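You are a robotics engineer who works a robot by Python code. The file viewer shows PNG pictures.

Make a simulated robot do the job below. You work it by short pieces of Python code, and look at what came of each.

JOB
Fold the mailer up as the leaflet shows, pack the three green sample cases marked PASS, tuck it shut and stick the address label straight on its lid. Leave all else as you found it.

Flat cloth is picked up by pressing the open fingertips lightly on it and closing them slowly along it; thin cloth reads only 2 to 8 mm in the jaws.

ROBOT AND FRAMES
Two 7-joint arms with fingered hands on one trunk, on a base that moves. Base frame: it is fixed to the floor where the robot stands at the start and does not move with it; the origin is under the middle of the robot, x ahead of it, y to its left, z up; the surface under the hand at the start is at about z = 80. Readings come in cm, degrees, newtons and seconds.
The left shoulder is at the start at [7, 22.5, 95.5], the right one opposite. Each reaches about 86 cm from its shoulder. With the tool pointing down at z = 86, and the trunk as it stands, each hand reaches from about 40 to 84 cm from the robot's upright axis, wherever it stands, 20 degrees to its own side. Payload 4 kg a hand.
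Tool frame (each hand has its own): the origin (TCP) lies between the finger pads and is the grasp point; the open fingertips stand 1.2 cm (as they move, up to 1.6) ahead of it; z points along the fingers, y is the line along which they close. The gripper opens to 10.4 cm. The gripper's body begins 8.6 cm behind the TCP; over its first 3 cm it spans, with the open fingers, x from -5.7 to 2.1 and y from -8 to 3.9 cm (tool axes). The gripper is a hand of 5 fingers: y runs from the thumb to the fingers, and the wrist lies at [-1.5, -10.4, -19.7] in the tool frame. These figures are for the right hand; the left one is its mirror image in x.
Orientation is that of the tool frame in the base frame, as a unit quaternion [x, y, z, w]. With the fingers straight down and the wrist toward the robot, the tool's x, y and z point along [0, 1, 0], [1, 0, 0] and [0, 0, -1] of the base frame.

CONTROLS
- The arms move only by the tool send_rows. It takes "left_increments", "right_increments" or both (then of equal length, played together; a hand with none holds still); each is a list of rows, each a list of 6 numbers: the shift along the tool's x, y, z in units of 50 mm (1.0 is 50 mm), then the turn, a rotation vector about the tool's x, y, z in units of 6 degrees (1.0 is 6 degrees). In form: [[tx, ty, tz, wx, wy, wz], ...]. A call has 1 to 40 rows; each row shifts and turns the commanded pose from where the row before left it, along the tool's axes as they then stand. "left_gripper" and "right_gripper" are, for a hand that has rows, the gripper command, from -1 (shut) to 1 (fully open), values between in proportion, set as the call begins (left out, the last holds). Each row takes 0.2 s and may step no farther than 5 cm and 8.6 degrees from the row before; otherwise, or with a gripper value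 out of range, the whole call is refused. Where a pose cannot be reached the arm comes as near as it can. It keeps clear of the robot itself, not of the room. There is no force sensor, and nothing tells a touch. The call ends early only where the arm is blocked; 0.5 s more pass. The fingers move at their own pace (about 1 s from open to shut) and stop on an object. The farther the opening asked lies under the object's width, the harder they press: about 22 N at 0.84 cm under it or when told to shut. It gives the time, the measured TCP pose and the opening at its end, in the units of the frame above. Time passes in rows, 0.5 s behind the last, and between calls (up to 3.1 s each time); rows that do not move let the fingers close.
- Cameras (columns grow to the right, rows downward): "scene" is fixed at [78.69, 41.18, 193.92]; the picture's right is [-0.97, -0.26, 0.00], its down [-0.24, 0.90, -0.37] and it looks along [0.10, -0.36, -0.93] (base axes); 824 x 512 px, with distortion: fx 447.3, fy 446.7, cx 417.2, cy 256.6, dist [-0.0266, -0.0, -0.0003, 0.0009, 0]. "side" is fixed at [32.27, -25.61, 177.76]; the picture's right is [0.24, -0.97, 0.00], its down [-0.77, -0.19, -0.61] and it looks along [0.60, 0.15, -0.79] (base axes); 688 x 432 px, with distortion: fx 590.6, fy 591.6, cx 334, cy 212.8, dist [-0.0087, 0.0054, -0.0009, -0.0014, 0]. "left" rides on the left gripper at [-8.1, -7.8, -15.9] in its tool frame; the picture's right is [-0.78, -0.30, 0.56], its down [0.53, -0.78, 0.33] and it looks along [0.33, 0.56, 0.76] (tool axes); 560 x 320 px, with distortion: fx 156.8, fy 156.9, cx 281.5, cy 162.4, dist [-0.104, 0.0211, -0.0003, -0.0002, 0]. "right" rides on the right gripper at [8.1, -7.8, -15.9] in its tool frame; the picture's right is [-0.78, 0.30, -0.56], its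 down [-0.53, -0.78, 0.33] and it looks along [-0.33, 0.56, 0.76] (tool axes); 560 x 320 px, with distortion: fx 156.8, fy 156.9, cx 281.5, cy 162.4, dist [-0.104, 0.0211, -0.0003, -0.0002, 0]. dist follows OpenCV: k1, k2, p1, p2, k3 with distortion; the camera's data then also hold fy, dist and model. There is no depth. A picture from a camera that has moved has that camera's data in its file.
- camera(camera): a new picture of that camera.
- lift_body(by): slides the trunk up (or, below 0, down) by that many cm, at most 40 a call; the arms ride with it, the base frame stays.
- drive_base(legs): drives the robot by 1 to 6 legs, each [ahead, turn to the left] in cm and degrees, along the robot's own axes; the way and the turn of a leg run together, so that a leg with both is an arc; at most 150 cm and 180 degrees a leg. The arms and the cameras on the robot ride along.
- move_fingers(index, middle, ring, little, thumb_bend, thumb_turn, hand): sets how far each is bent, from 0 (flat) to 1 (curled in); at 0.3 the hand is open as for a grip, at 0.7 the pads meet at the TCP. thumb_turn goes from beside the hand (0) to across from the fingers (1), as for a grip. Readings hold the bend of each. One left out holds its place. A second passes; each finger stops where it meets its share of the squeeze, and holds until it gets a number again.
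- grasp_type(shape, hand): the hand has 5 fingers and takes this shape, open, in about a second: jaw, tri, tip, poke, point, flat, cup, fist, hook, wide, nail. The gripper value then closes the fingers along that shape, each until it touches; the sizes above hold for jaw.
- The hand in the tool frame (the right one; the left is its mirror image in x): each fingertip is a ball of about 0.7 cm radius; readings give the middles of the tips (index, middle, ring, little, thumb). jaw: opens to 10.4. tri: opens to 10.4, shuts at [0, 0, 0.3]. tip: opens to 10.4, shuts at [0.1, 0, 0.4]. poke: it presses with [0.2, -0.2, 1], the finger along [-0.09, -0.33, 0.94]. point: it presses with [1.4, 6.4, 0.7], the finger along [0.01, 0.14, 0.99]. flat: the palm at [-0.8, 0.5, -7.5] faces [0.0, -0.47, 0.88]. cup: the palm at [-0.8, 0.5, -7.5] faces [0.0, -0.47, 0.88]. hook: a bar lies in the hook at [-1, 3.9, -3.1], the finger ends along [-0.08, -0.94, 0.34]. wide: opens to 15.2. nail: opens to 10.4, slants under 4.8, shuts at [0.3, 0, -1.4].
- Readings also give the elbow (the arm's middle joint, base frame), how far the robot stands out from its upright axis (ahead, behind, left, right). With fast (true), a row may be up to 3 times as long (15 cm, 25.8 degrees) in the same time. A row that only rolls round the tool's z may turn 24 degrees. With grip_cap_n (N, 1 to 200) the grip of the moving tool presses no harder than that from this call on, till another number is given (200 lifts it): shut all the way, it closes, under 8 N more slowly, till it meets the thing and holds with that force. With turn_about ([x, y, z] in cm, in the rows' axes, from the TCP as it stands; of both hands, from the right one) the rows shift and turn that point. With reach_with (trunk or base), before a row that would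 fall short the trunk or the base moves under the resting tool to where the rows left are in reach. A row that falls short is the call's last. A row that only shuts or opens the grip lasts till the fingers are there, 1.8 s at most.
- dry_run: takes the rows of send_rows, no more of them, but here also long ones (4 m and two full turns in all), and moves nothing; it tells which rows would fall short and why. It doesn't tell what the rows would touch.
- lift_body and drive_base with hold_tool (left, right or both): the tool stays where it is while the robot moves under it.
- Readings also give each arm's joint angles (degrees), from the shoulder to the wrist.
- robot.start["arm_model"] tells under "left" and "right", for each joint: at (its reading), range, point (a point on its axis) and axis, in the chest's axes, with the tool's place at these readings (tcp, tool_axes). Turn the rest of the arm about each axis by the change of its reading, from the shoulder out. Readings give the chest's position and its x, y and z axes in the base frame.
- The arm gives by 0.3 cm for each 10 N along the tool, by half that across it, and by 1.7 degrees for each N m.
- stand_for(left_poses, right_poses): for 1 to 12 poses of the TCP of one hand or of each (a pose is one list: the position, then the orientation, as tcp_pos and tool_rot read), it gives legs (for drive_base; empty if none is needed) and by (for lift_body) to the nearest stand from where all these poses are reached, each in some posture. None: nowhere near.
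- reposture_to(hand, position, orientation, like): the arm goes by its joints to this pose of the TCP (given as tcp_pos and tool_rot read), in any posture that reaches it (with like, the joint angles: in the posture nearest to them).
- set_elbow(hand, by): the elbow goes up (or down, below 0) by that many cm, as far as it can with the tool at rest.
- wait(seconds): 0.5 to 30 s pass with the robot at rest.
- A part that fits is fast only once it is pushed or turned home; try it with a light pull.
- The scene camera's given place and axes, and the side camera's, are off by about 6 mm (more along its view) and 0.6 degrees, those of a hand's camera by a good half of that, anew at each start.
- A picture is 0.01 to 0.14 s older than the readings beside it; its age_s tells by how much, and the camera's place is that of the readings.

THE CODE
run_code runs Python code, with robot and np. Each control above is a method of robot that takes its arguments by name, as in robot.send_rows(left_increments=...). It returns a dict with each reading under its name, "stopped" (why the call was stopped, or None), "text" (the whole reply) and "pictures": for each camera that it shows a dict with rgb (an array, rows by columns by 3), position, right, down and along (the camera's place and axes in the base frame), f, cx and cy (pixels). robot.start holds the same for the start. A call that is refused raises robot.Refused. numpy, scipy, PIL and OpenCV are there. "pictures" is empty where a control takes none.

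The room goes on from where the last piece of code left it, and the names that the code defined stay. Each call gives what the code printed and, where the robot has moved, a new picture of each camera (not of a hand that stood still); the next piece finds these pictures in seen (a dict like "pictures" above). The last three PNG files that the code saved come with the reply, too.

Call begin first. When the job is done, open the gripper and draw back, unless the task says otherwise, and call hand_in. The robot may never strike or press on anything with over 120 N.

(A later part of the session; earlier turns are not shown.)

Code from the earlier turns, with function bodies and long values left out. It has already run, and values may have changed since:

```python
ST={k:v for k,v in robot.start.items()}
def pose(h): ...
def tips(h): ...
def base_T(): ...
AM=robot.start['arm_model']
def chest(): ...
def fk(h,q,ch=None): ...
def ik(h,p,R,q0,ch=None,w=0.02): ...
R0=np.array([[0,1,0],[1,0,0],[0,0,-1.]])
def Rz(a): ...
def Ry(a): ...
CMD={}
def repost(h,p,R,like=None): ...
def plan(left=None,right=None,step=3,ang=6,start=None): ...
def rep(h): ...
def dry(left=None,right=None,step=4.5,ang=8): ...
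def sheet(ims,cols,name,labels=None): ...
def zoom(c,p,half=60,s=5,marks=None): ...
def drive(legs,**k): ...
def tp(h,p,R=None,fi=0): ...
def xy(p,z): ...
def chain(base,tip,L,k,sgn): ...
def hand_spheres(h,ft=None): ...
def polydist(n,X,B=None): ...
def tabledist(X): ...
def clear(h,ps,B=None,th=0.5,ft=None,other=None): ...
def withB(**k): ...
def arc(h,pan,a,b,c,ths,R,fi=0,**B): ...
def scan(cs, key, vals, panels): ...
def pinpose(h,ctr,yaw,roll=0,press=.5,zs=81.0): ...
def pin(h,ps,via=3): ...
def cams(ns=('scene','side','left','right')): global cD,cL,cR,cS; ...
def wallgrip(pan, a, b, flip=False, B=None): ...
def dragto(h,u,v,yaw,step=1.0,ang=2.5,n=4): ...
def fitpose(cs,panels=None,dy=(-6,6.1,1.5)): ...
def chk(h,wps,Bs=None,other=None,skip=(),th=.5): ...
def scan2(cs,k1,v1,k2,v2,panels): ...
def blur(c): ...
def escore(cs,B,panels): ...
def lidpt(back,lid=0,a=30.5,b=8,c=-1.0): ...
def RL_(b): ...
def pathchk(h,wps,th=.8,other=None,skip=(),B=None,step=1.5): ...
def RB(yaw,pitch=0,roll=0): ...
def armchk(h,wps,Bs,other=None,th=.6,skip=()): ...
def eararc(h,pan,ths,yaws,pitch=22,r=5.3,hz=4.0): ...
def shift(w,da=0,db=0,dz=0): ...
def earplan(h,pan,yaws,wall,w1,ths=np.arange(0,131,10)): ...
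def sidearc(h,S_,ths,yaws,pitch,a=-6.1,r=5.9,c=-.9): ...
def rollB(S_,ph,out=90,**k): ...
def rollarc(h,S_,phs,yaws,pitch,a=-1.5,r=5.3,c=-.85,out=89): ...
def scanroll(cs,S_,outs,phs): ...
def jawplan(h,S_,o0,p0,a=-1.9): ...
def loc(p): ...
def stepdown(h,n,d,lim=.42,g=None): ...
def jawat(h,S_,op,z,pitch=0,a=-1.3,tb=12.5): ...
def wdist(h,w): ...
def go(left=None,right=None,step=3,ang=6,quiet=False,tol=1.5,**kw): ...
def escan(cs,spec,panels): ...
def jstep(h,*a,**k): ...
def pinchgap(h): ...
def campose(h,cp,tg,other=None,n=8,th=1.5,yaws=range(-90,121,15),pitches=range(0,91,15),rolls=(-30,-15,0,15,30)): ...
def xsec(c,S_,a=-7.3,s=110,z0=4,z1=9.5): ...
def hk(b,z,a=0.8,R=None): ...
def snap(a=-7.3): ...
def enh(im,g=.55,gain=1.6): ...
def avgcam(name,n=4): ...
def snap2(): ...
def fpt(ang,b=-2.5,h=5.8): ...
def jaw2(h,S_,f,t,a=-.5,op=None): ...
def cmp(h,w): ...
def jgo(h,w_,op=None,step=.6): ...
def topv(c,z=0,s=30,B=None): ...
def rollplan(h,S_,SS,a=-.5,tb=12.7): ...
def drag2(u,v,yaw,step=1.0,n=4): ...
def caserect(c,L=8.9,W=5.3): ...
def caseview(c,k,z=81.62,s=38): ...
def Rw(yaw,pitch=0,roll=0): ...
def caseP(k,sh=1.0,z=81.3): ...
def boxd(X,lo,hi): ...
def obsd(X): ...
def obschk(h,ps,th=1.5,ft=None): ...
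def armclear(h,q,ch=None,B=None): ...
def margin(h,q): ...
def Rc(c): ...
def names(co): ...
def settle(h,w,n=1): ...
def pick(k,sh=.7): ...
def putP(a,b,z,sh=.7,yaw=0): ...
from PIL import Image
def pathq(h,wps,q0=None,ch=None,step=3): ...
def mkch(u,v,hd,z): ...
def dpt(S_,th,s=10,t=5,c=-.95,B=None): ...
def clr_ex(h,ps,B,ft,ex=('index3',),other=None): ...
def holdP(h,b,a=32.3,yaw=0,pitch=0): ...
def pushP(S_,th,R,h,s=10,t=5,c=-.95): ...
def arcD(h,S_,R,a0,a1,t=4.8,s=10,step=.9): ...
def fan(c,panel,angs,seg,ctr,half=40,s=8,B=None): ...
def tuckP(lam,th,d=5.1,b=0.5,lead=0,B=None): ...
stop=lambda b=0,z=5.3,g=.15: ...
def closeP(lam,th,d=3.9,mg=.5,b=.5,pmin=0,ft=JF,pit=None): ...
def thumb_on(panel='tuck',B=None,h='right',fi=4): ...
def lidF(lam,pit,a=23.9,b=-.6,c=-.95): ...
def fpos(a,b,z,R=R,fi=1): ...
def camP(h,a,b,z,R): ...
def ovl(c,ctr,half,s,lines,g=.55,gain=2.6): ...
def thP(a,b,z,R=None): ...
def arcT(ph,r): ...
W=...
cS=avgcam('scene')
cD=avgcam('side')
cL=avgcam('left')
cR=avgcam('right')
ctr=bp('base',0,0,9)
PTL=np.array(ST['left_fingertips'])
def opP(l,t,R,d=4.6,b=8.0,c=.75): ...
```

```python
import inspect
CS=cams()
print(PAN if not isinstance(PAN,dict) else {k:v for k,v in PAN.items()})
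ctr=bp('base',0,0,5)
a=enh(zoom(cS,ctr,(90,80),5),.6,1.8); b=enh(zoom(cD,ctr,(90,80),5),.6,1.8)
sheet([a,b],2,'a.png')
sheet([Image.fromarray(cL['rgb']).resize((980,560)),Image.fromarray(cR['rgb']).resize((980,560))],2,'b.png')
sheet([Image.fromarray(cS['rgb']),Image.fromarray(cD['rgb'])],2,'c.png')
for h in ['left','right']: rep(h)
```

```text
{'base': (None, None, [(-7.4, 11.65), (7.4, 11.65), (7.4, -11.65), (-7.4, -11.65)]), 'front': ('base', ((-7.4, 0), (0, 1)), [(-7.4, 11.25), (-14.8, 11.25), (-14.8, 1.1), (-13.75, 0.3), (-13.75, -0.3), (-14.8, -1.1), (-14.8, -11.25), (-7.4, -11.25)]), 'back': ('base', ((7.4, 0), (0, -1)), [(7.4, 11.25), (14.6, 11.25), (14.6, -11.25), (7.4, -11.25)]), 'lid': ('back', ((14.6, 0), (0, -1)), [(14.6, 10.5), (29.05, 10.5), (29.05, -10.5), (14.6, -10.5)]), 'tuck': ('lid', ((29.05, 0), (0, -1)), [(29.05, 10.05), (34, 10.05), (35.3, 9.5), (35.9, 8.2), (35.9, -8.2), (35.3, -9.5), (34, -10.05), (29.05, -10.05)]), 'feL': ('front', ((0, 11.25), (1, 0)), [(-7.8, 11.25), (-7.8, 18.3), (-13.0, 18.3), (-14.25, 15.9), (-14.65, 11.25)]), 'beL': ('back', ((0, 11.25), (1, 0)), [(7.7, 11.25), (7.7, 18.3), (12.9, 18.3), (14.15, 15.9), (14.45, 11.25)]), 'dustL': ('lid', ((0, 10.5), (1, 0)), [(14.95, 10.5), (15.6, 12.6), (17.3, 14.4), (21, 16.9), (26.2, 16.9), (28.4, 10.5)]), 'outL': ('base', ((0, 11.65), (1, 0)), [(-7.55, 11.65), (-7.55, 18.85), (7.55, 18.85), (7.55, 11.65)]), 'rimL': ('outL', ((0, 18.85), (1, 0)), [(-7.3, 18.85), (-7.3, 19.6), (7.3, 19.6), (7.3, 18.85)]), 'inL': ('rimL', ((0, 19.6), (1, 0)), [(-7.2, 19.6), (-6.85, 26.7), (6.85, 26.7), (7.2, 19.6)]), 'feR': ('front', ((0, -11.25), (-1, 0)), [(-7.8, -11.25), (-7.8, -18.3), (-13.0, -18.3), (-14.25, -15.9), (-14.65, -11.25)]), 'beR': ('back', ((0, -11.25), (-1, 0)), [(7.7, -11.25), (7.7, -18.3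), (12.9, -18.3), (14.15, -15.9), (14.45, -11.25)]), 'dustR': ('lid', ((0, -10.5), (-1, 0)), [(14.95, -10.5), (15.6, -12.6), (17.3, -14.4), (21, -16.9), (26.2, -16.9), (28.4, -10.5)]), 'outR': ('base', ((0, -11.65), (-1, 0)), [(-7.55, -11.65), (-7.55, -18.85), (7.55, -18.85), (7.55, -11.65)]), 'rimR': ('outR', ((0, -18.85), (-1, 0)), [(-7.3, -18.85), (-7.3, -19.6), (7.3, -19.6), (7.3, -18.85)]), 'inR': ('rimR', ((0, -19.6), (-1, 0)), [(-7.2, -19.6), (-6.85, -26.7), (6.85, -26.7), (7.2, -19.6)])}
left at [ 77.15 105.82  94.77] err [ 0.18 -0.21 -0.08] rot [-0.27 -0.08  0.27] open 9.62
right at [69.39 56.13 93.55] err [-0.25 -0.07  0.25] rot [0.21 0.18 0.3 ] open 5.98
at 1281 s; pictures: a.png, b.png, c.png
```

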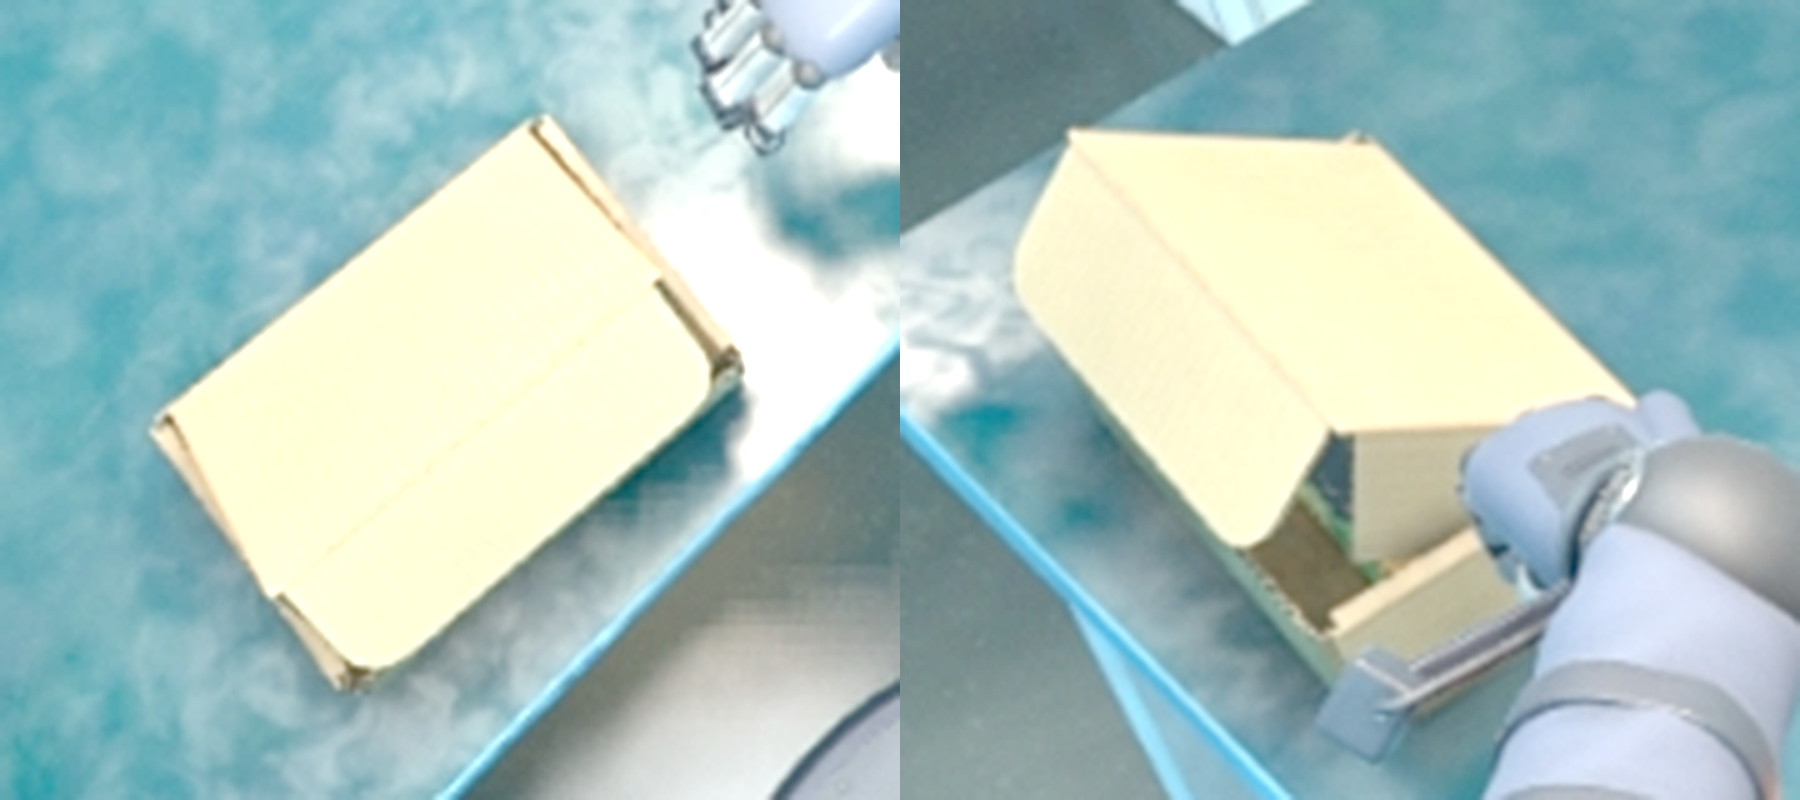

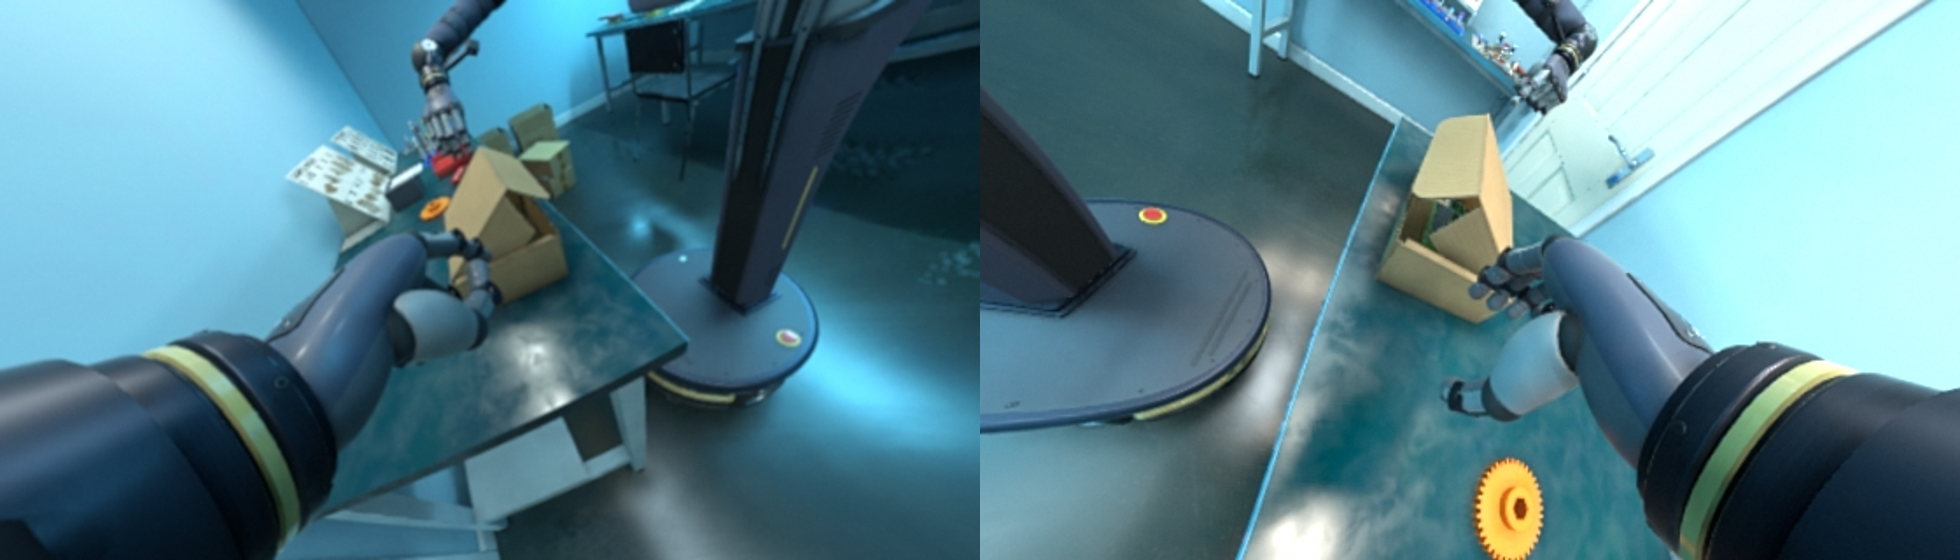

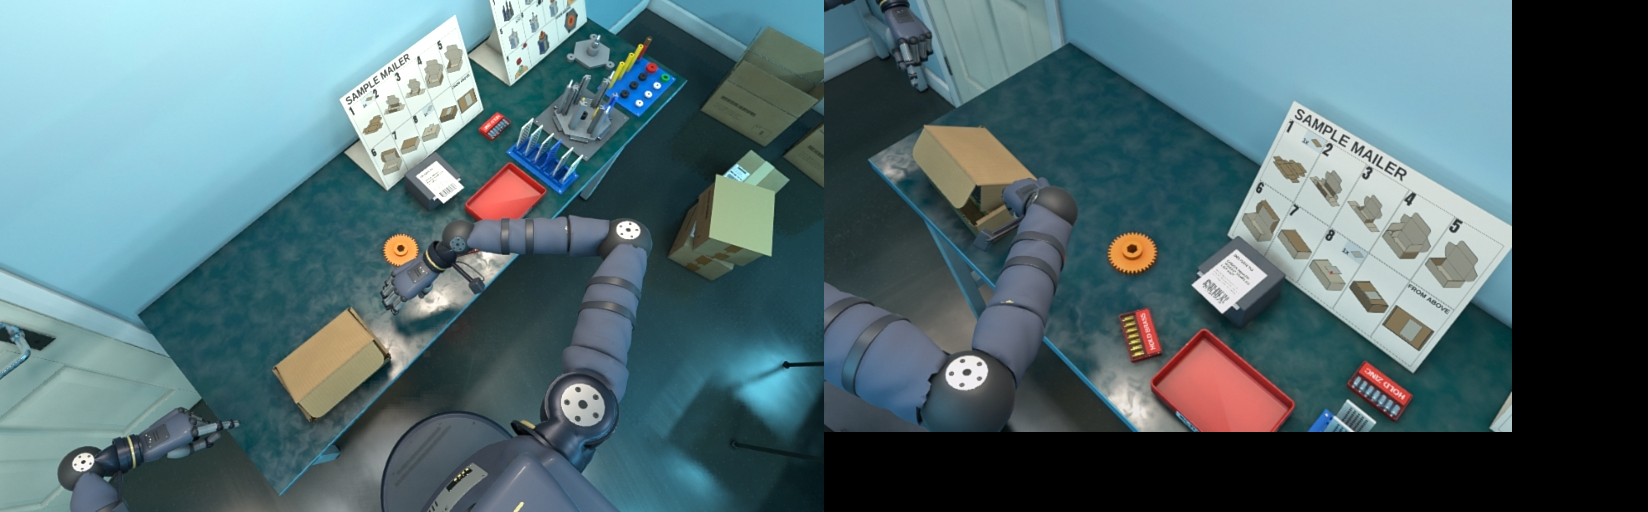

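```python
import linecache
import time
def RS3(yaw,pit,spin): return Rz(BX['yaw']+yaw)@Ry(-pit)@Rz(spin)@R0
t0=time.time()
stages=[(55,79.5,1.1),(48,74,.72),(38,70,.72),(25,68,.72),(10,66,.72),(-10,66,.72),(-35,66,.72)]
FE={}
for l,t,c in stages:
    res=[]
    for yaw in range(-90,1,15):
      for pit in range(45,121,15):
        for sp in range(-90,91,30):
            R=RS3(yaw,pit,sp); w,Bq=opP(l,t,R,d=5.0,b=7.5,c=c)
            if not 29<wdist('left',w)<60: continue
            cl=clr_ex('left',w,Bq,PTL)
            if cl[0]>.2:
                q,e=ik('left',w[0],w[1],np.array(ST['left_joint angles']))
                if e<.05 and margin('left',q)[1]>6: res.append((yaw,pit,sp,round(float(cl[0]),1),margin('left',q)[1]))
    FE[l]=res; print(l,len(res),round(time.time()-t0))
    print('  ',' '.join('%d/%d/%d:%.1f,%d'%r for r in sorted(res,key=lambda r:-min(r[3],.8)*30-r[4])[:22]))
```

```text
55 2 2
   -90/120/90:0.5,26 -75/120/90:0.2,20
48 2 3
   -90/120/90:0.4,27 -15/45/90:0.2,11
38 7 6
   -90/120/90:0.6,28 -75/120/90:0.5,22 -90/105/90:0.2,29 0/120/-90:0.2,26 -60/90/30:0.2,21 -60/120/90:0.4,14 -45/105/60:0.3,7
25 29 15
   -90/120/90:0.8,28 0/105/-60:0.6,31 0/90/30:0.5,33 -75/120/90:0.8,23 0/120/-90:0.7,24 -75/105/60:0.7,22 -90/90/60:0.3,33 -15/90/60:0.3,33 -90/105/90:0.4,27 -75/90/60:0.3,30 -60/120/90:0.8,15 -60/90/30:0.5,22 -60/105/60:0.7,15 -30/90/-30:0.4,22 -75/105/90:0.4,21 -60/90/60:0.3,24 -30/90/0:0.6,15 0/90/60:0.3,23 -60/105/90:0.4,19 -45/90/30:0.5,15 -15/90/-30:0.4,17 -15/105/-90:0.2,23
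10 63 34
   -15/120/-90:1.0,34 -15/90/60:0.8,32 0/90/-30:0.9,32 0/90/30:1.0,32 0/105/-60:1.0,31 -90/120/90:1.0,29 -30/105/90:0.9,27 -15/105/90:0.9,26 0/75/30:0.6,32 -75/90/60:0.6,31 -75/120/90:1.1,25 0/120/-90:1.1,24 -60/90/60:0.7,26 -90/105/90:0.6,28 -30/90/-60:0.5,31 -15/90/-60:0.6,28 0/90/60:0.8,22 -60/75/30:0.4,32 -15/75/0:0.6,26 -15/75/30:0.6,26 0/75/0:0.6,26 -90/90/60:0.3,34
-10 80 53
   -15/120/-90:1.1,42 -30/90/60:1.3,33 0/75/30:1.1,33 -30/90/-60:0.8,31 -30/105/90:1.4,31 -15/75/30:1.1,31 -15/90/-60:0.8,31 -15/90/60:1.3,31 0/75/0:1.2,31 0/120/-90:1.2,31 -30/75/-60:0.4,42 -15/75/60:1.0,29 -75/105/90:1.0,27 -45/105/90:1.3,25 -15/75/0:0.6,31 -15/90/-90:0.7,28 -15/105/90:1.4,25 -60/105/90:1.2,24 0/75/-30:0.9,24 0/90/-60:0.7,27 -90/105/90:0.4,35 -45/90/-60:0.6,29
-35 78 72
   -15/75/-90:0.9,44 -15/75/-60:0.8,43 -15/60/-60:0.8,41 -30/60/-60:0.5,48 -30/75/-60:0.8,39 -15/60/-90:0.5,48 0/105/-90:0.8,37 -30/45/-30:0.5,43 -30/105/90:1.7,33 -45/45/-30:0.2,50 -45/60/-30:0.5,41 -30/90/90:1.6,32 0/60/-90:0.7,35 0/90/-90:1.4,32 0/75/-90:1.1,31 -60/45/0:0.2,48 -30/75/-90:0.6,36 -15/45/-60:0.4,42 -15/90/-90:1.2,30 0/60/30:1.4,30 -45/45/0:0.4,41 -30/60/-30:0.3,44
at 1281 s; pictures: none, as the robot has not moved
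```

```python
def underP(l,t,R,b=7.0,d=4.8,gap=0.0):
    # tip under inner face at d, lowered until no finger link cuts the tuck
    w,Bq=opP(l,t,R,d=d,b=b,c=.72)
    C,r,N=hand_spheres('left',PTL); m=np.isin(N,['index3','index2'])
    p=w[0].copy()
    for i in range(80):
        X=p+C[m]@R.T; Rt,tt=ptf('tuck',Bq)
        dd=polydist('tuck',X,Bq)-r[m]; Xl=(X-tt)@Rt
        inside=(Xl[:,0]<35.9)&(Xl[:,2]<0)
        if dd.min()>=gap-.15 and not inside.any(): break
        p[2]-=.05
    return (p,R),Bq
def clr2(h,ps,B,ft,ex=('index3','index2')):
    p,R=ps; C,r,N=hand_spheres(h,ft); X=p+C@R.T; m=~np.isin(N,ex); o={}
    for n in ['lid','tuck','dustL','dustR','back','front','rimL','rimR','outL','outR']:
        mm=m if n=='tuck' else np.ones(len(N),bool); d=polydist(n,X[mm],B)-r[mm]; o[n]=(d.min(),N[mm][d.argmin()])
    d=tabledist(X)-r; o['table']=(d.min(),N[d.argmin()])
    k=min(o,key=lambda k:o[k][0]); return round(float(o[k][0]),2),k,str(o[k][1])
res=[]
for yaw in (-30,-15,0,15):
  for pit in (85,95,105,115):
    for sp in (-90,-75,-60,-45):
        R=RS3(yaw,pit,sp); w,Bq=underP(55.4,79.5,R,gap=.3); cl=clr2('left',w,Bq,PTL)
        q,e=ik('left',w[0],w[1],np.array(ST['left_joint angles']))
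        if e<.05 and cl[0]>0: res.append((yaw,pit,sp,cl,margin('left',q),round(wdist('left',w)),loc(w[0]+R@PTL[0]).round(1),armclear('left',q)[:2]))
for r in res: print(r)
```

```text
(-30, 85, -90, (0.81, 'tuck', 'middle1'), (7, 11), 39, array([-7.,  7., 10.]), ('table', 10.5))
(-30, 85, -60, (0.1, 'outL', 'thumb3'), (7, 17), 44, array([-7. ,  7. , 10.5]), ('table', 3.0))
(-15, 85, -90, (0.99, 'tuck', 'middle1'), (4, 22), 34, array([-7. ,  7. ,  9.8]), ('table', 11.6))
(-15, 85, -75, (0.93, 'front', 'thumb3'), (7, 11), 38, array([-7. ,  7. , 10.1]), ('table', 8.2))
(-15, 85, -60, (0.39, 'front', 'thumb3'), (7, 11), 40, array([-7. ,  7. , 10.3]), ('table', 5.6))
(-15, 85, -45, (0.46, 'front', 'thumb3'), (7, 12), 43, array([-7. ,  7. , 10.5]), ('table', 4.7))
(-15, 95, -90, (1.3, 'tuck', 'middle1'), (4, 26), 36, array([-7. ,  7. , 10.3]), ('table', 9.2))
(-15, 95, -75, (0.72, 'front', 'thumb3'), (7, 0), 40, array([-7. ,  7. , 10.5]), ('table', 5.7))
(-15, 105, -90, (0.25, 'table', 'cam'), (4, 32), 39, array([-7. ,  7. , 10.6]), ('table', 6.7))
(0, 85, -90, (1.25, 'tuck', 'middle1'), (4, 14), 31, array([-7. ,  7. ,  9.8]), ('table', 14.5))
(0, 85, -75, (1.44, 'tuck', 'middle1'), (4, 21), 34, array([-7. ,  7. , 10.1]), ('table', 11.8))
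(0, 85, -60, (1.35, 'front', 'thumb3'), (4, 29), 38, array([-7. ,  7. , 10.3]), ('table', 9.9))
(0, 85, -45, (1.26, 'front', 'thumb3'), (7, 0), 41, array([-7. ,  7. , 10.4]), ('table', 9.1))
(0, 95, -90, (1.5, 'tuck', 'middle1'), (4, 19), 33, array([-7. ,  7. , 10.2]), ('table', 12.6))
(0, 95, -75, (1.35, 'front', 'thumb3'), (4, 27), 37, array([-7. ,  7. , 10.4]), ('table', 9.8))
(0, 95, -60, (0.86, 'front', 'thumb3'), (4, 36), 41, array([-7. ,  7. , 10.6]), ('table', 7.8))
(0, 105, -90, (1.6, 'tuck', 'thumb3'), (4, 25), 36, array([-7. ,  7. , 10.5]), ('table', 10.5))
(0, 105, -75, (0.99, 'front', 'thumb3'), (4, 34), 40, array([-7. ,  7. , 10.7]), ('table', 7.6))
(0, 105, -60, (0.29, 'front', 'thumb3'), (4, 44), 44, array([-7. ,  7. , 10.9]), ('table', 5.8))
(0, 115, -90, (1.54, 'front', 'thumb3'), (4, 32), 39, array([-7. ,  7. , 10.9]), ('table', 8.4))
(0, 115, -75, (0.66, 'front', 'thumb3'), (4, 42), 43, array([-7. ,  7. , 11.1]), ('table', 5.5))
(15, 85, -90, (1.56, 'tuck', 'thumb3'), (7, 9), 29, array([-7. ,  7. ,  9.9]), ('table', 17.3))
(15, 85, -75, (1.72, 'tuck', 'index1'), (4, 18), 32, array([-7. ,  7. , 10.1]), ('table', 15.0))
(15, 85, -60, (1.82, 'tuck', 'index1'), (4, 26), 36, array([-7. ,  7. , 10.3]), ('table', 13.4))
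(15, 85, -45, (1.67, 'front', 'thumb3'), (4, 34), 40, array([-7. ,  7. , 10.4]), ('table', 12.3))
(15, 95, -90, (1.64, 'tuck', 'thumb3'), (7, 9), 31, array([-7. ,  7. , 10.2]), ('table', 15.7))
(15, 95, -75, (1.87, 'tuck', 'index1'), (4, 24), 36, array([-7. ,  7. , 10.4]), ('table', 13.3))
(15, 95, -60, (1.55, 'front', 'thumb3'), (4, 33), 40, array([-7. ,  7. , 10.6]), ('table', 11.5))
(15, 95, -45, (1.2, 'front', 'thumb3'), (4, 43), 44, array([-7. ,  7. , 10.7]), ('table', 10.4))
(15, 105, -90, (1.64, 'tuck', 'thumb3'), (4, 22), 34, array([-7. ,  7. , 10.5]), ('table', 14.0))
(15, 105, -75, (1.65, 'front', 'thumb3'), (4, 31), 39, array([-7. ,  7. , 10.7]), ('table', 11.5))
(15, 105, -60, (1.13, 'front', 'thumb3'), (4, 41), 43, array([-7. ,  7. , 10.9]), ('table', 9.6))
(15, 105, -45, (0.7, 'front', 'thumb3'), (2, 49), 47, array([-7. ,  7. , 11.1]), ('table', 8.2))
(15, 115, -90, (1.65, 'tuck', 'thumb3'), (4, 29), 38, array([-7. ,  7. , 10.8]), ('table', 12.2))
(15, 115, -75, (1.35, 'front', 'thumb3'), (4, 38), 42, array([-7.,  7., 11.]), ('table', 9.6))
(15, 115, -60, (0.67, 'front', 'thumb3'), (4, 48), 46, array([-7. ,  7. , 11.2]), ('table', 7.5))
(15, 115, -45, (0.07, 'front', 'thumb3'), (6, 42), 50, array([-7. ,  7. , 11.4]), ('table', 5.7))
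at 1281 s; pictures: none, as the robot has not moved
```

```python
arc=[(55.4,79.5,(0,95,-70),.35),(50,74,(0,95,-70),0),(44,70,(0,95,-70),0),(37,68,(0,95,-70),0),(30,67,(0,95,-70),0),(20,65,(-5,93,-70),0),(10,64,(-10,90,-70),0),(0,63,(-15,88,-70),0),(-12,63,(-15,85,-70),0),(-24,63,(-15,80,-70),0),(-35,63,(-15,75,-70),0)]
RPIN=RB(10,12)
def pinP(b=-3.5,z=5.6,a=-7.85,R=None): R=RB(0,12) if R is None else R; return (bp('base',a,b,z),R)
JS=np.array([[0.6,0.9,0.4],[-1.1,0.9,0.4],[-2.7,1.0,0],[-4.2,1.2,-1.2],[0,-1.0,0.3]])
C2,r2,_=hand_spheres('right',JS); wp=pinP(); X2=wp[0]+C2@wp[1].T
q=np.array(ST['left_joint angles']); AW=[]
for l,t,o,g in arc:
    R=RS3(*o); w,Bq=underP(l,t,R,b=6.0,gap=g); AW.append(w); q,e=ik('left',w[0],w[1],q)
    C,r,N=hand_spheres('left',PTL); X=w[0]+C@R.T
    hh=(np.linalg.norm(X[:,None]-X2[None],axis=2)-r2-r[:,None]).min()
    print(l,loc(w[0]+R@PTL[0]).round(1),clr2('left',w,Bq,PTL),margin('left',q),round(e,2),round(wdist('left',w)),armclear('left',q,B=Bq),'hh',round(hh,1),'R:',{k:v for k,v in clear('right',wp,Bq,th=1,ft=JS).items() if k[1]!='front'})
qr,e=ik('right',wp[0],wp[1],np.array(ST['right_joint angles'])); print(margin('right',qr),e,wdist('right',wp))
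print(ST['left_joint angles'],ik('left',AW[0][0],AW[0][1],np.array(ST['left_joint angles']))[0].round())
```

```text
55.4 [-7.   6.  10.4] (1.07, 'front', 'thumb2') (4, 30) 0.0 38 ('table', 9.0, array([ 28., 124.,  97.])) hh 6.6 R: {('index1', 'tuck'): -0.9, ('palm', 'tuck'): 0.0, ('ring1', 'tuck'): -1.0, ('little2', 'tuck'): 0.1, ('little1', 'tuck'): -0.9, ('middle1', 'tuck'): -0.9}
50 [-6.8  6.  12.9] (1.05, 'tuck', 'middle1') (4, 25) 0.0 36 ('table', 10.1, array([ 28., 124.,  97.])) hh 5.3 R: {('index1', 'tuck'): -0.9, ('palm', 'tuck'): -1.1, ('ring1', 'tuck'): -0.9, ('little1', 'tuck'): -0.8, ('middle1', 'tuck'): -0.8}
44 [-6.2  6.  15.1] (1.05, 'tuck', 'middle1') (4, 22) 0.0 35 ('table', 11.0, array([ 27., 123.,  97.])) hh 4.5 R: {('index1', 'tuck'): 0.4, ('palm', 'tuck'): -0.9, ('ring1', 'tuck'): 0.2, ('little1', 'tuck'): -0.3, ('middle1', 'tuck'): 0.6}
37 [-5.2  6.  17.2] (1.09, 'tuck', 'middle1') (4, 19) 0.0 33 ('table', 11.8, array([ 26., 122.,  96.])) hh 4.6 R: {}
30 [-3.9  6.  18.8] (1.14, 'tuck', 'middle1') (4, 18) 0.0 33 ('table', 12.4, array([ 26., 121.,  95.])) hh 5.2 R: {}
20 [-1.7  6.  20.8] (1.04, 'tuck', 'middle1') (4, 19) 0.0 33 ('table', 13.2, array([ 31., 123.,  97.])) hh 7.4 R: {}
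10 [ 0.9  6.  22.3] (0.99, 'tuck', 'middle1') (4, 22) 0.0 34 ('table', 15.0, array([ 36., 126., 100.])) hh 10.3 R: {}
0 [ 3.6  6.  23.3] (0.98, 'tuck', 'middle1') (4, 28) 0.0 37 ('outL', 16.5, array([ 40., 126., 102.])) hh 13.6 R: {}
-12 [ 7.1  6.  23.8] (1.13, 'tuck', 'middle1') (4, 33) 0.0 39 ('dustL', 16.2, array([ 42., 125., 101.])) hh 16.0 R: {}
-24 [10.5  6.  23.6] (1.16, 'dustL', 'thumb3') (4, 38) 0.0 42 ('dustL', 15.9, array([ 46., 125., 103.])) hh 17.9 R: {}
-35 [13.6  6.  22.7] (1.08, 'dustL', 'thumb3') (4, 45) 0.0 44 ('dustL', 15.6, array([ 49., 124., 104.])) hh 19.6 R: {}
(4, 17) 0.003270430627324952 32.00309950370656
[62.4, 47.2, -58.4, 61.5, 122.7, -97.5, -77.4] [-13.  46. -42. 114.  39.  35. -92.]
at 1281 s; pictures: none, as the robot has not moved
```

```python
RU=RS3(0,95,-70)
def ltip(a,b,z,R): return (bp('base',a,b,z)-R@PTL[0],R)
W=[ltip(4,27,24,RB(-80,25,-15)),ltip(-2,22,26,RS3(-40,60,-35)),ltip(-8,14,22,RS3(-5,92,-65)),ltip(-12,9,13,RU)]
print(pathq('left',W,step=5))
pathchk('left',W,th=2)
print(dry(left=W))
```

```text
[(58, np.float64(0.0), (6, 16), ('table', 30.8)), (59, np.float64(0.0), (6, 13), ('table', 31.5)), (57, np.float64(0.0), (6, 19), ('table', 30.9)), (54, np.float64(0.0), (6, 24), ('table', 29.9)), (52, np.float64(0.0), (6, 28), ('table', 28.7)), (50, np.float64(0.0), (6, 31), ('table', 27.4)), (48, np.float64(0.0), (6, 34), ('table', 25.9)), (46, np.float64(0.0), (6, 36), ('table', 24.3)), (44, np.float64(0.0), (6, 38), ('table', 22.7)), (43, np.float64(0.0), (6, 39), ('table', 21.2)), (40, np.float64(0.0), (4, 34), ('table', 20.7)), (38, np.float64(0.0), (4, 29), ('table', 20.3)), (36, np.float64(0.0), (4, 24), ('table', 19.9)), (34, np.float64(0.0), (4, 20), ('table', 19.4)), (32, np.float64(0.0), (4, 18), ('table', 18.7)), (32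, np.float64(0.0), (4, 16), ('table', 17.6)), (31, np.float64(0.0), (4, 15), ('table', 16.5)), (32, np.float64(0.0), (7, 11), ('table', 15.1)), (33, np.float64(0.0), (7, 0), ('table', 14.4)), (34, np.float64(1.0), (2, 0), ('table', 14.7))]
left 37 {}
left hand would fall short: row 20 (row 20: the arm would meet the robot's body; short by 3.1 cm and 2.0 degrees; another posture of the arm reaches the last pose; with reach_with the robot looks for a place from which the rows are in reach)
left fingertips at the last pose, as now bent (base frame): [[97.3, 45.1, 93.3], [96.6, 54.4, 92.6], [96.5, 55.4, 93.9], [96.3, 56.0, 95.0], [96.8, 48.9, 91.7]]
{'stopped': None, 'text': "left hand would fall short: row 20 (row 20: the arm would meet the robot's body; short by 3.1 cm and 2.0 degrees; another posture of the arm reaches the last pose; with reach_with the robot looks for a place from which the rows are in reach)\nleft fingertips at the last pose, as now bent (base frame): [[97.3, 45.1, 93.3], [96.6, 54.4, 92.6], [96.5, 55.4, 93.9], [96.3, 56.0, 95.0], [96.8, 48.9, 91.7]]", 'left hand would fall short': "row 20 (row 20: the arm would meet the robot's body; short by 3.1 cm and 2.0 degrees; another posture of the arm reaches the last pose; with reach_with the robot looks for a place from which the rows are in reach)", 'left fingertips at the last pose, as now bent (base frame)': [[97.3, 45.1, 93.3], [96.6, 54.4, 92.6], [96.5, 55.4, 93.9], [96.3, 56.0, 95.0], [96.8, 48.9, 91.7]], 'pictures': {}}
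at 1281 s; pictures: scene, side
```

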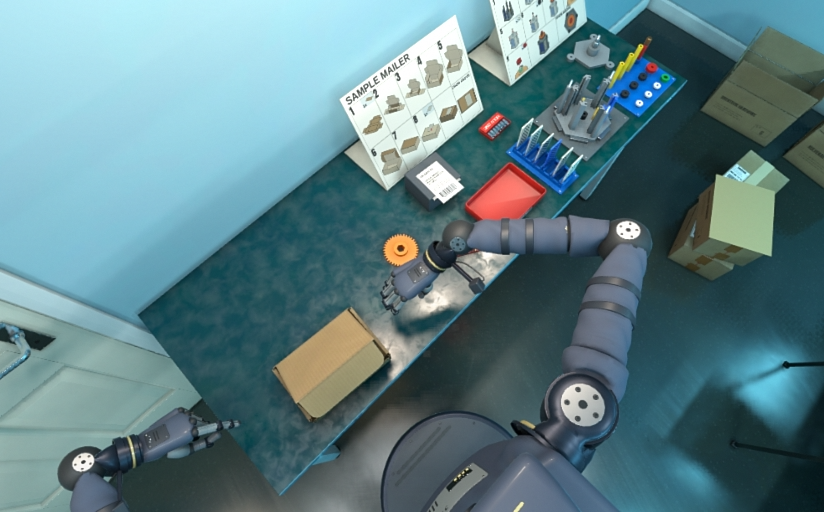

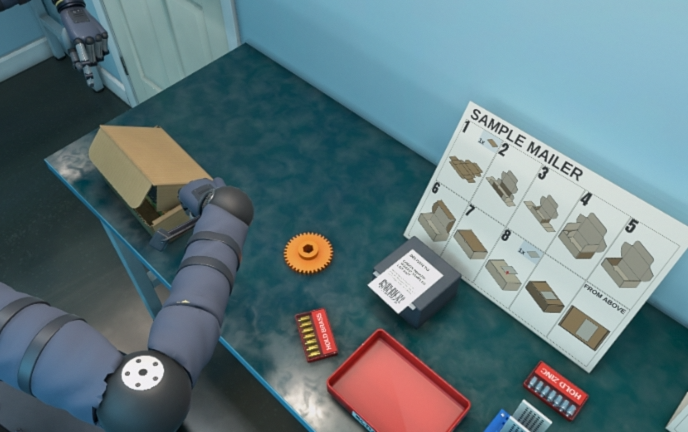

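```python
drive([[-7,0]])
print(base_T(),chest()[0])
W=[ltip(2,27,24,RB(-80,25,-15)),ltip(-2,22,26,RS3(-40,60,-35)),ltip(-8,14,22,RS3(-5,92,-65)),ltip(-12,9,13,RU)]
print([(a,c) for a,b,c,d in pathq('left',W,step=5)])
pathchk('left',W,th=2)
r=dry(left=W+[ltip(-12,6,10.2,RU)]+AW[:5])
```

```text
base [18.36 78.13 -0.2 ] []
(np.float64(18.35675619199276), np.float64(78.12516561331397), -0.19999999999998863) [ 18.31  78.05 120.65]
[(59, (6, 15)), (61, (6, 11)), (63, (6, 5)), (61, (6, 14)), (59, (6, 20)), (57, (6, 25)), (55, (6, 29)), (53, (6, 32)), (51, (6, 35)), (49, (6, 37)), (48, (6, 39)), (45, (6, 43)), (43, (4, 40)), (40, (4, 35)), (39, (4, 31)), (37, (4, 27)), (36, (4, 25)), (35, (4, 23)), (35, (7, 15)), (36, (7, 5)), (37, (7, 0))]
left 39 {}
left hand would fall short: row 21, 22 (row 21: the arm would meet the robot's body; short by 0.8 cm and 1.0 degrees; another posture of the arm reaches the last pose; with reach_with the robot looks for a place from which the rows are in reach)
left fingertips at the last pose, as now bent (base frame): [[102.4, 38.3, 99.1], [101.7, 47.6, 98.5], [101.5, 48.7, 99.7], [101.4, 49.3, 100.8], [101.8, 42.2, 97.5]]
at 1282 s; pictures: scene, right, left, side
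```

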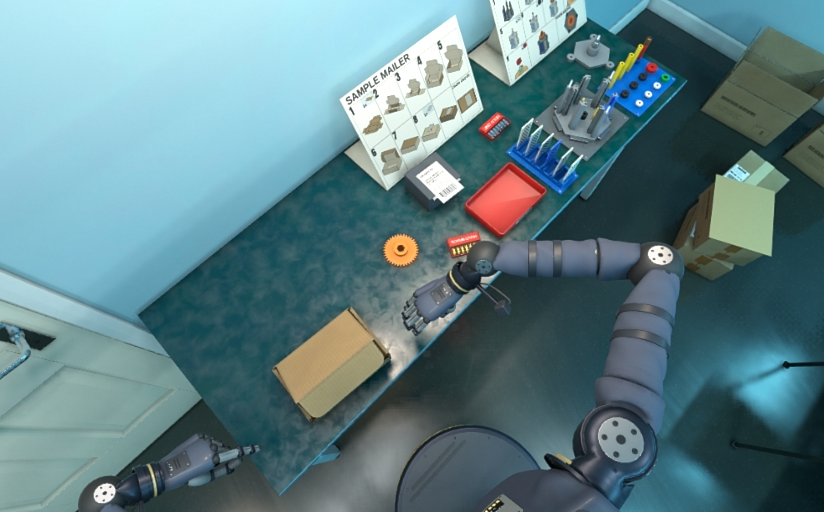

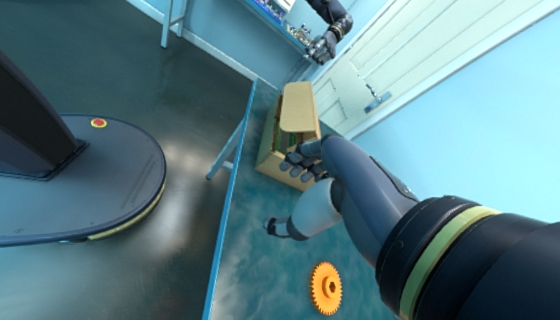

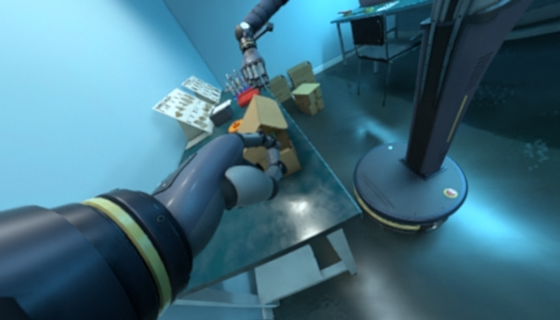

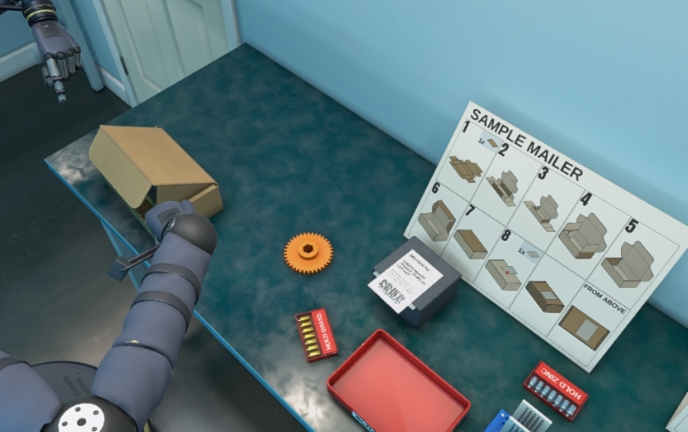

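```python
print(AM['left']['range'])
rg=np.array(AM['left']['range']); rng=np.random.default_rng(0); sols=[]
wE=ltip(-12,6,10.2,RU)
for i in range(40):
    q0=rng.uniform(rg[:,0],rg[:,1]); q,e=ik('left',wE[0],wE[1],q0)
    if e<.05 and not any(np.abs(q-s).max()<8 for s in sols): sols.append(q); print(q.round(),margin('left',q),armclear('left',q))
q=np.array(ST['left_joint angles'])
for s in plan(left=W,step=5,ang=8)['left']:
    q,e=ik('left',s[0],s[1],q); print(q.round(),end=' ')
```

```text
[[-66.0, 170.0], [-23.0, 147.0], [-147.0, 147.0], [2.0, 144.0], [-164.0, 164.0], [-115.0, 115.0], [-172.0, 172.0]]
[-11.  45. -40. 112.  36.  34. -88.] (4, 32) ('table', 13.6, array([ 22., 123.,  97.]))
[170. 134. 138. 112.  39.  34. -90.] (1, 0) ('table', 13.6, array([ 23., 123.,  97.]))
[  20.   56.  -81.  112. -113.  -53.   71.] (4, 32) ('table', 13.6, array([ 33., 127., 102.]))
[-26.  16.  -8. 112. 142. -34. 154.] (7, 18) ('table', 13.6, array([ 13., 109.,  91.]))
[ 170.  134.  138.  112. -141.  -34.   90.] (1, 0) ('table', 13.6, array([ 23., 123.,  97.]))
[  67.   46.  -61.   53.  127. -100.  -80.] [  70.   42.  -58.   41.  126. -104.  -81.] [  76.   36.  -52.   23.  120. -110.  -85.] [  67.   43.  -46.   42.  124. -101.  -82.] [ 58.  46. -36.  53. 123. -95. -81.] [ 49.  47. -25.  62. 121. -90. -81.] [ 40.  46. -15.  70. 119. -86. -82.] [ 33.  44.  -6.  76. 117. -83. -84.] [ 27.  40.   2.  82. 115. -80. -87.] [ 21.  36.   8.  87. 114. -78. -91.] [ 17.  31.  13.  91. 112. -76. -95.] [ 12.  28.  16.  98. 110. -72. -99.] [   7.   25.   18.  104.  107.  -68. -104.] [   3.   21.   20.  109.  105.  -65. -110.] [  -1.   18.   20.  113.  104.  -61. -118.] [  -6.   14.   20.  117.  104.  -58. -126.] [  -9.   10.   19.  119.  104.  -55. -136.] [ -13.    6.   18.  121.  106.  -53. -147.]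 [ -17.    2.   17.  120.  107.  -53. -157.] [ -21.   -2.   15.  119.  108.  -54. -167.] [ -19.  -22.   27.  117.   97.  -73. -172.]
at 1282 s; pictures: none, as the robot has not moved
```

```python
W1=[ltip(-4,27,25,RB(-80,25,-15)),ltip(-8,22,28,RS3(-40,60,-35))]
go(left=W1,step=4,ang=7)
wT=ltip(-14,14,26,RU); qT,e=ik('left',wT[0],wT[1],np.array([-11,45,-40,112,36,34,-88.])); q0=np.array(ST['left_joint angles']); print(q0,qT.round(),e)
for t in np.linspace(0,1,9):
    q=q0+(qT-q0)*t; p,R,_=fk('left',q); print(loc(p).round(),clear('left',(p,R),th=8),armclear('left',q))
```

```text
left at [ 68.01 105.56 104.48] err [-0.07  0.   -0.05] rot [ 0.05 -0.24  0.14] open 9.62
[  -0.6   67.2   -3.6  103.6  157.9  -49.3 -119.5] [   6.   86.  -54.  137.   76.   48. -102.] 0.0032933320900885702
[-7. 27. 24.] {} ('table', 28.7, array([ 27., 131., 108.]))
[-6. 26. 20.] {} ('table', 26.4, array([ 27., 131., 109.]))
[-5. 26. 16.] {} ('table', 24.5, array([ 27., 132., 110.]))
[-5. 26. 15.] {} ('table', 22.9, array([ 27., 132., 111.]))
[-5. 26. 14.] {} ('table', 21.8, array([ 27., 132., 112.]))
[-6. 26. 16.] {('index3', 'lid'): 7.9} ('table', 21.4, array([ 27., 133., 113.]))
[-8. 24. 18.] {('index3', 'lid'): 7.4, ('index3', 'tuck'): 7.7, ('index3', 'dustL'): 7.7} ('table', 21.7, array([ 27., 133., 115.]))
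[-10.  22.  21.] {} ('table', 22.7, array([ 27., 133., 116.]))
[-14.  20.  25.] {} ('table', 24.2, array([ 27., 133., 117.]))
at 1285 s; pictures: scene, left, side
```

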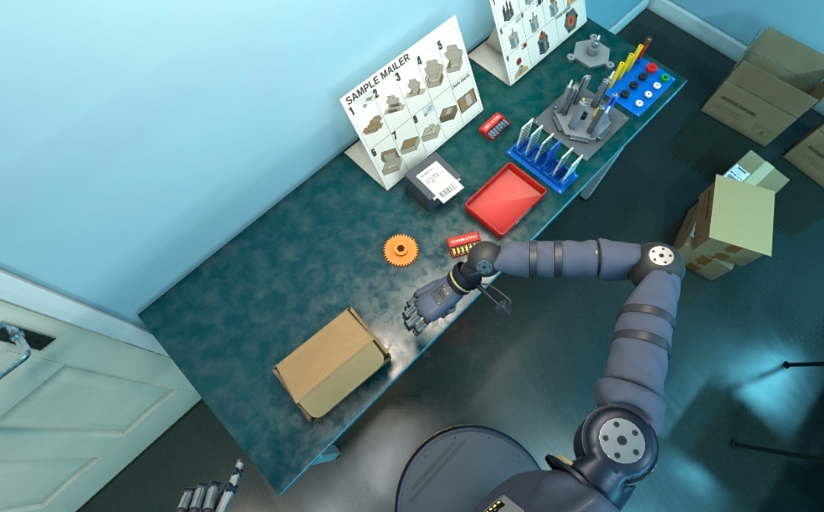

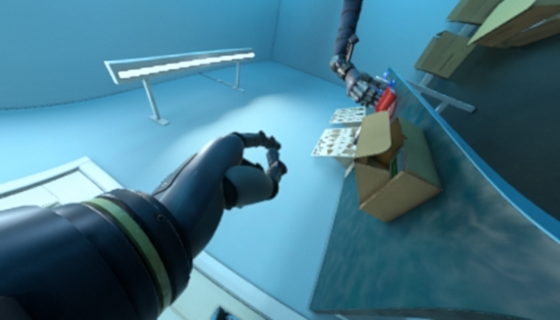

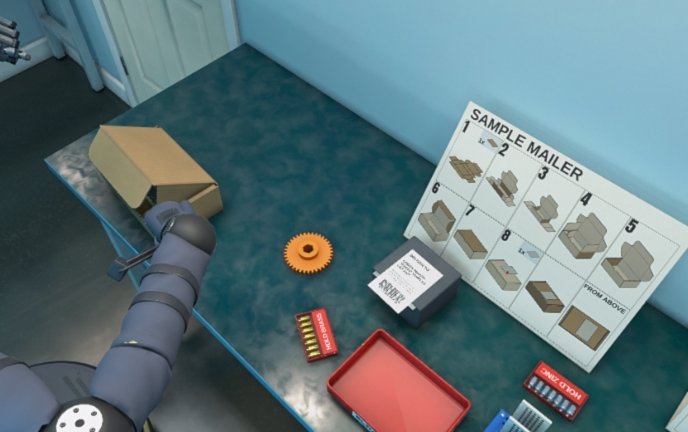

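```python
wT=ltip(-14,16,24,RU); qT,e=ik('left',wT[0],wT[1],np.array([-11,45,-40,112,36,34,-88.]))
repost('left',wT[0],wT[1],like=qT)
W=[ltip(-13,8,13,RU),ltip(-12,6,10.0,RU)]
pathchk('left',W,th=2)
r=dry(left=W+AW)
```

```text
Traceback (most recent call last):
  File "code264", line 2, in <module>
    repost('left',wT[0],wT[1],like=qT)
    ~~~~~~^^^^^^^^^^^^^^^^^^^^^^^^^^^^
  File "code9", line 8, in repost
    r=upd(robot.reposture_to(hand=h,position=[float(x) for x in T2B(p)],orientation=quatB(R),like=[float(x) for x in like]))
          ~~~~~~~~~~~~~~~~~~^^^^^^^^^^^^^^^^^^^^^^^^^^^^^^^^^^^^^^^^^^^^^^^^^^^^^^^^^^^^^^^^^^^^^^^^^^^^^^^^^^^^^^^^^^^^^^^
Refused: it found no way there; nothing moved
at 1285 s; pictures: scene, side
```

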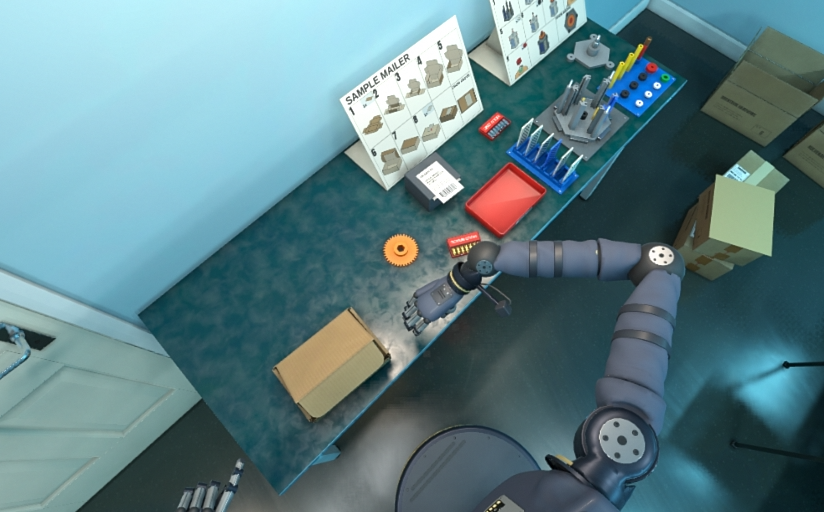

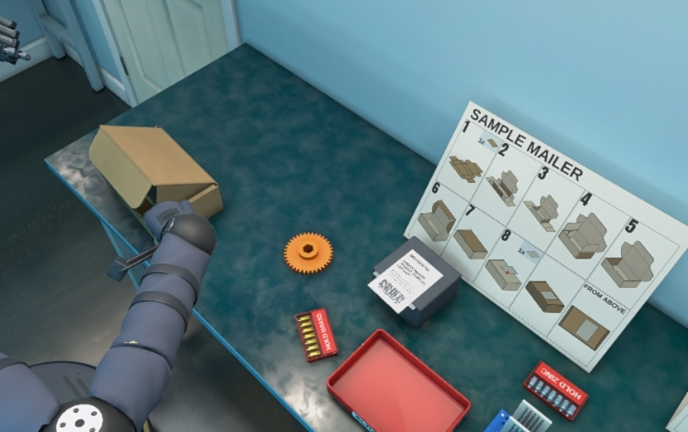

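```python
q0=np.array(ST['left_joint angles'])
for t in (.35,.7,1.0):
    q=q0+(qT-q0)*t; p,R,_=fk('left',q)
    print(loc(p).round(),clear('left',(p,R),th=6))
    repost('left',p,R,like=q)
W=[ltip(-13,8,13,RU),ltip(-12,6,10.0,RU)]
pathchk('left',W,th=2)
r=dry(left=W+AW)
```

```text
[-5. 28. 14.] {}
left [ 70.29 106.24  93.82] [1.4, 74.1, -22.4, 113.8, 128.7, -13.7, -112.7]
[-7. 27. 15.] {}
left [ 68.2  105.57  95.67] [0.7, 80.2, -37.7, 123.9, 97.0, 20.6, -104.2]
[-14.  22.  23.] {}
left [ 60.46 101.29 103.75] [1.2, 86.8, -52.2, 132.6, 70.1, 51.0, -96.3]
left 13 {}
every row is in reach
left fingertips at the last pose, as now bent (base frame): [[117.0, 28.7, 103.0], [118.8, 37.7, 104.3], [119.3, 38.4, 105.7], [119.5, 38.8, 106.9], [117.2, 32.8, 102.4]]
at 1289 s; pictures: scene, left, side
```

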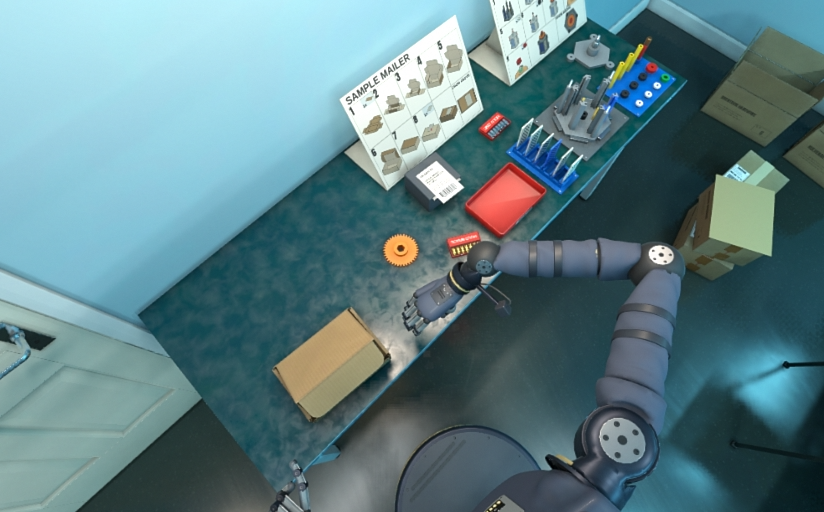

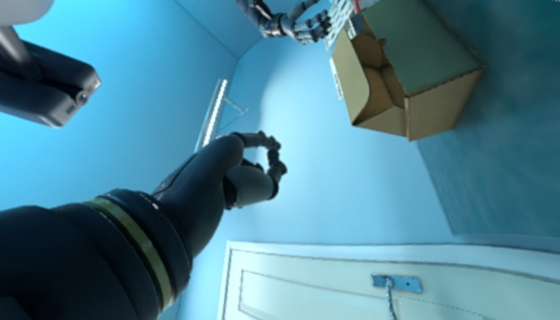

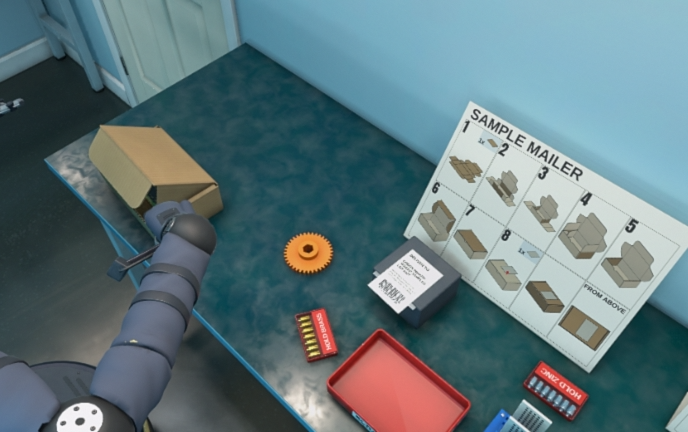

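```python
W=[ltip(-13,8,13,RU),ltip(-12,6,9.2,RU)]
go(left=W,step=2.5,ang=5)
print(loc(tips('left')[0]))
CS=cams()
Bq=BX
lines=[([bp('tuck',35.9,8.2,0),bp('tuck',35.9,-8.2,0)],(255,0,0,200),'tip'),([bp('tuck',29.05,10.05,0),bp('tuck',34,10.05,0),bp('tuck',35.9,8.2,0)],(255,0,0,200),''),([bp('front',-14.8,11.25,0),bp('front',-14.8,-11.25,0)],(0,255,0,200),'fr')]
ims=[ovl(c,bp('base',-8,3,9),h,s,lines,.6,1.8) for c,h,s in [(cS,60,5),(cD,60,5),(cL,75,4),(cR,60,5)]]
sheet(ims,2,'a.png')
```

```text
left at [61.69 91.17 88.8 ] err [-0.24 -0.05  0.19] rot [0.27 0.05 0.07] open 9.62
[-12.23   5.94   9.36]
at 1292 s; pictures: scene, left, side, a.png
```

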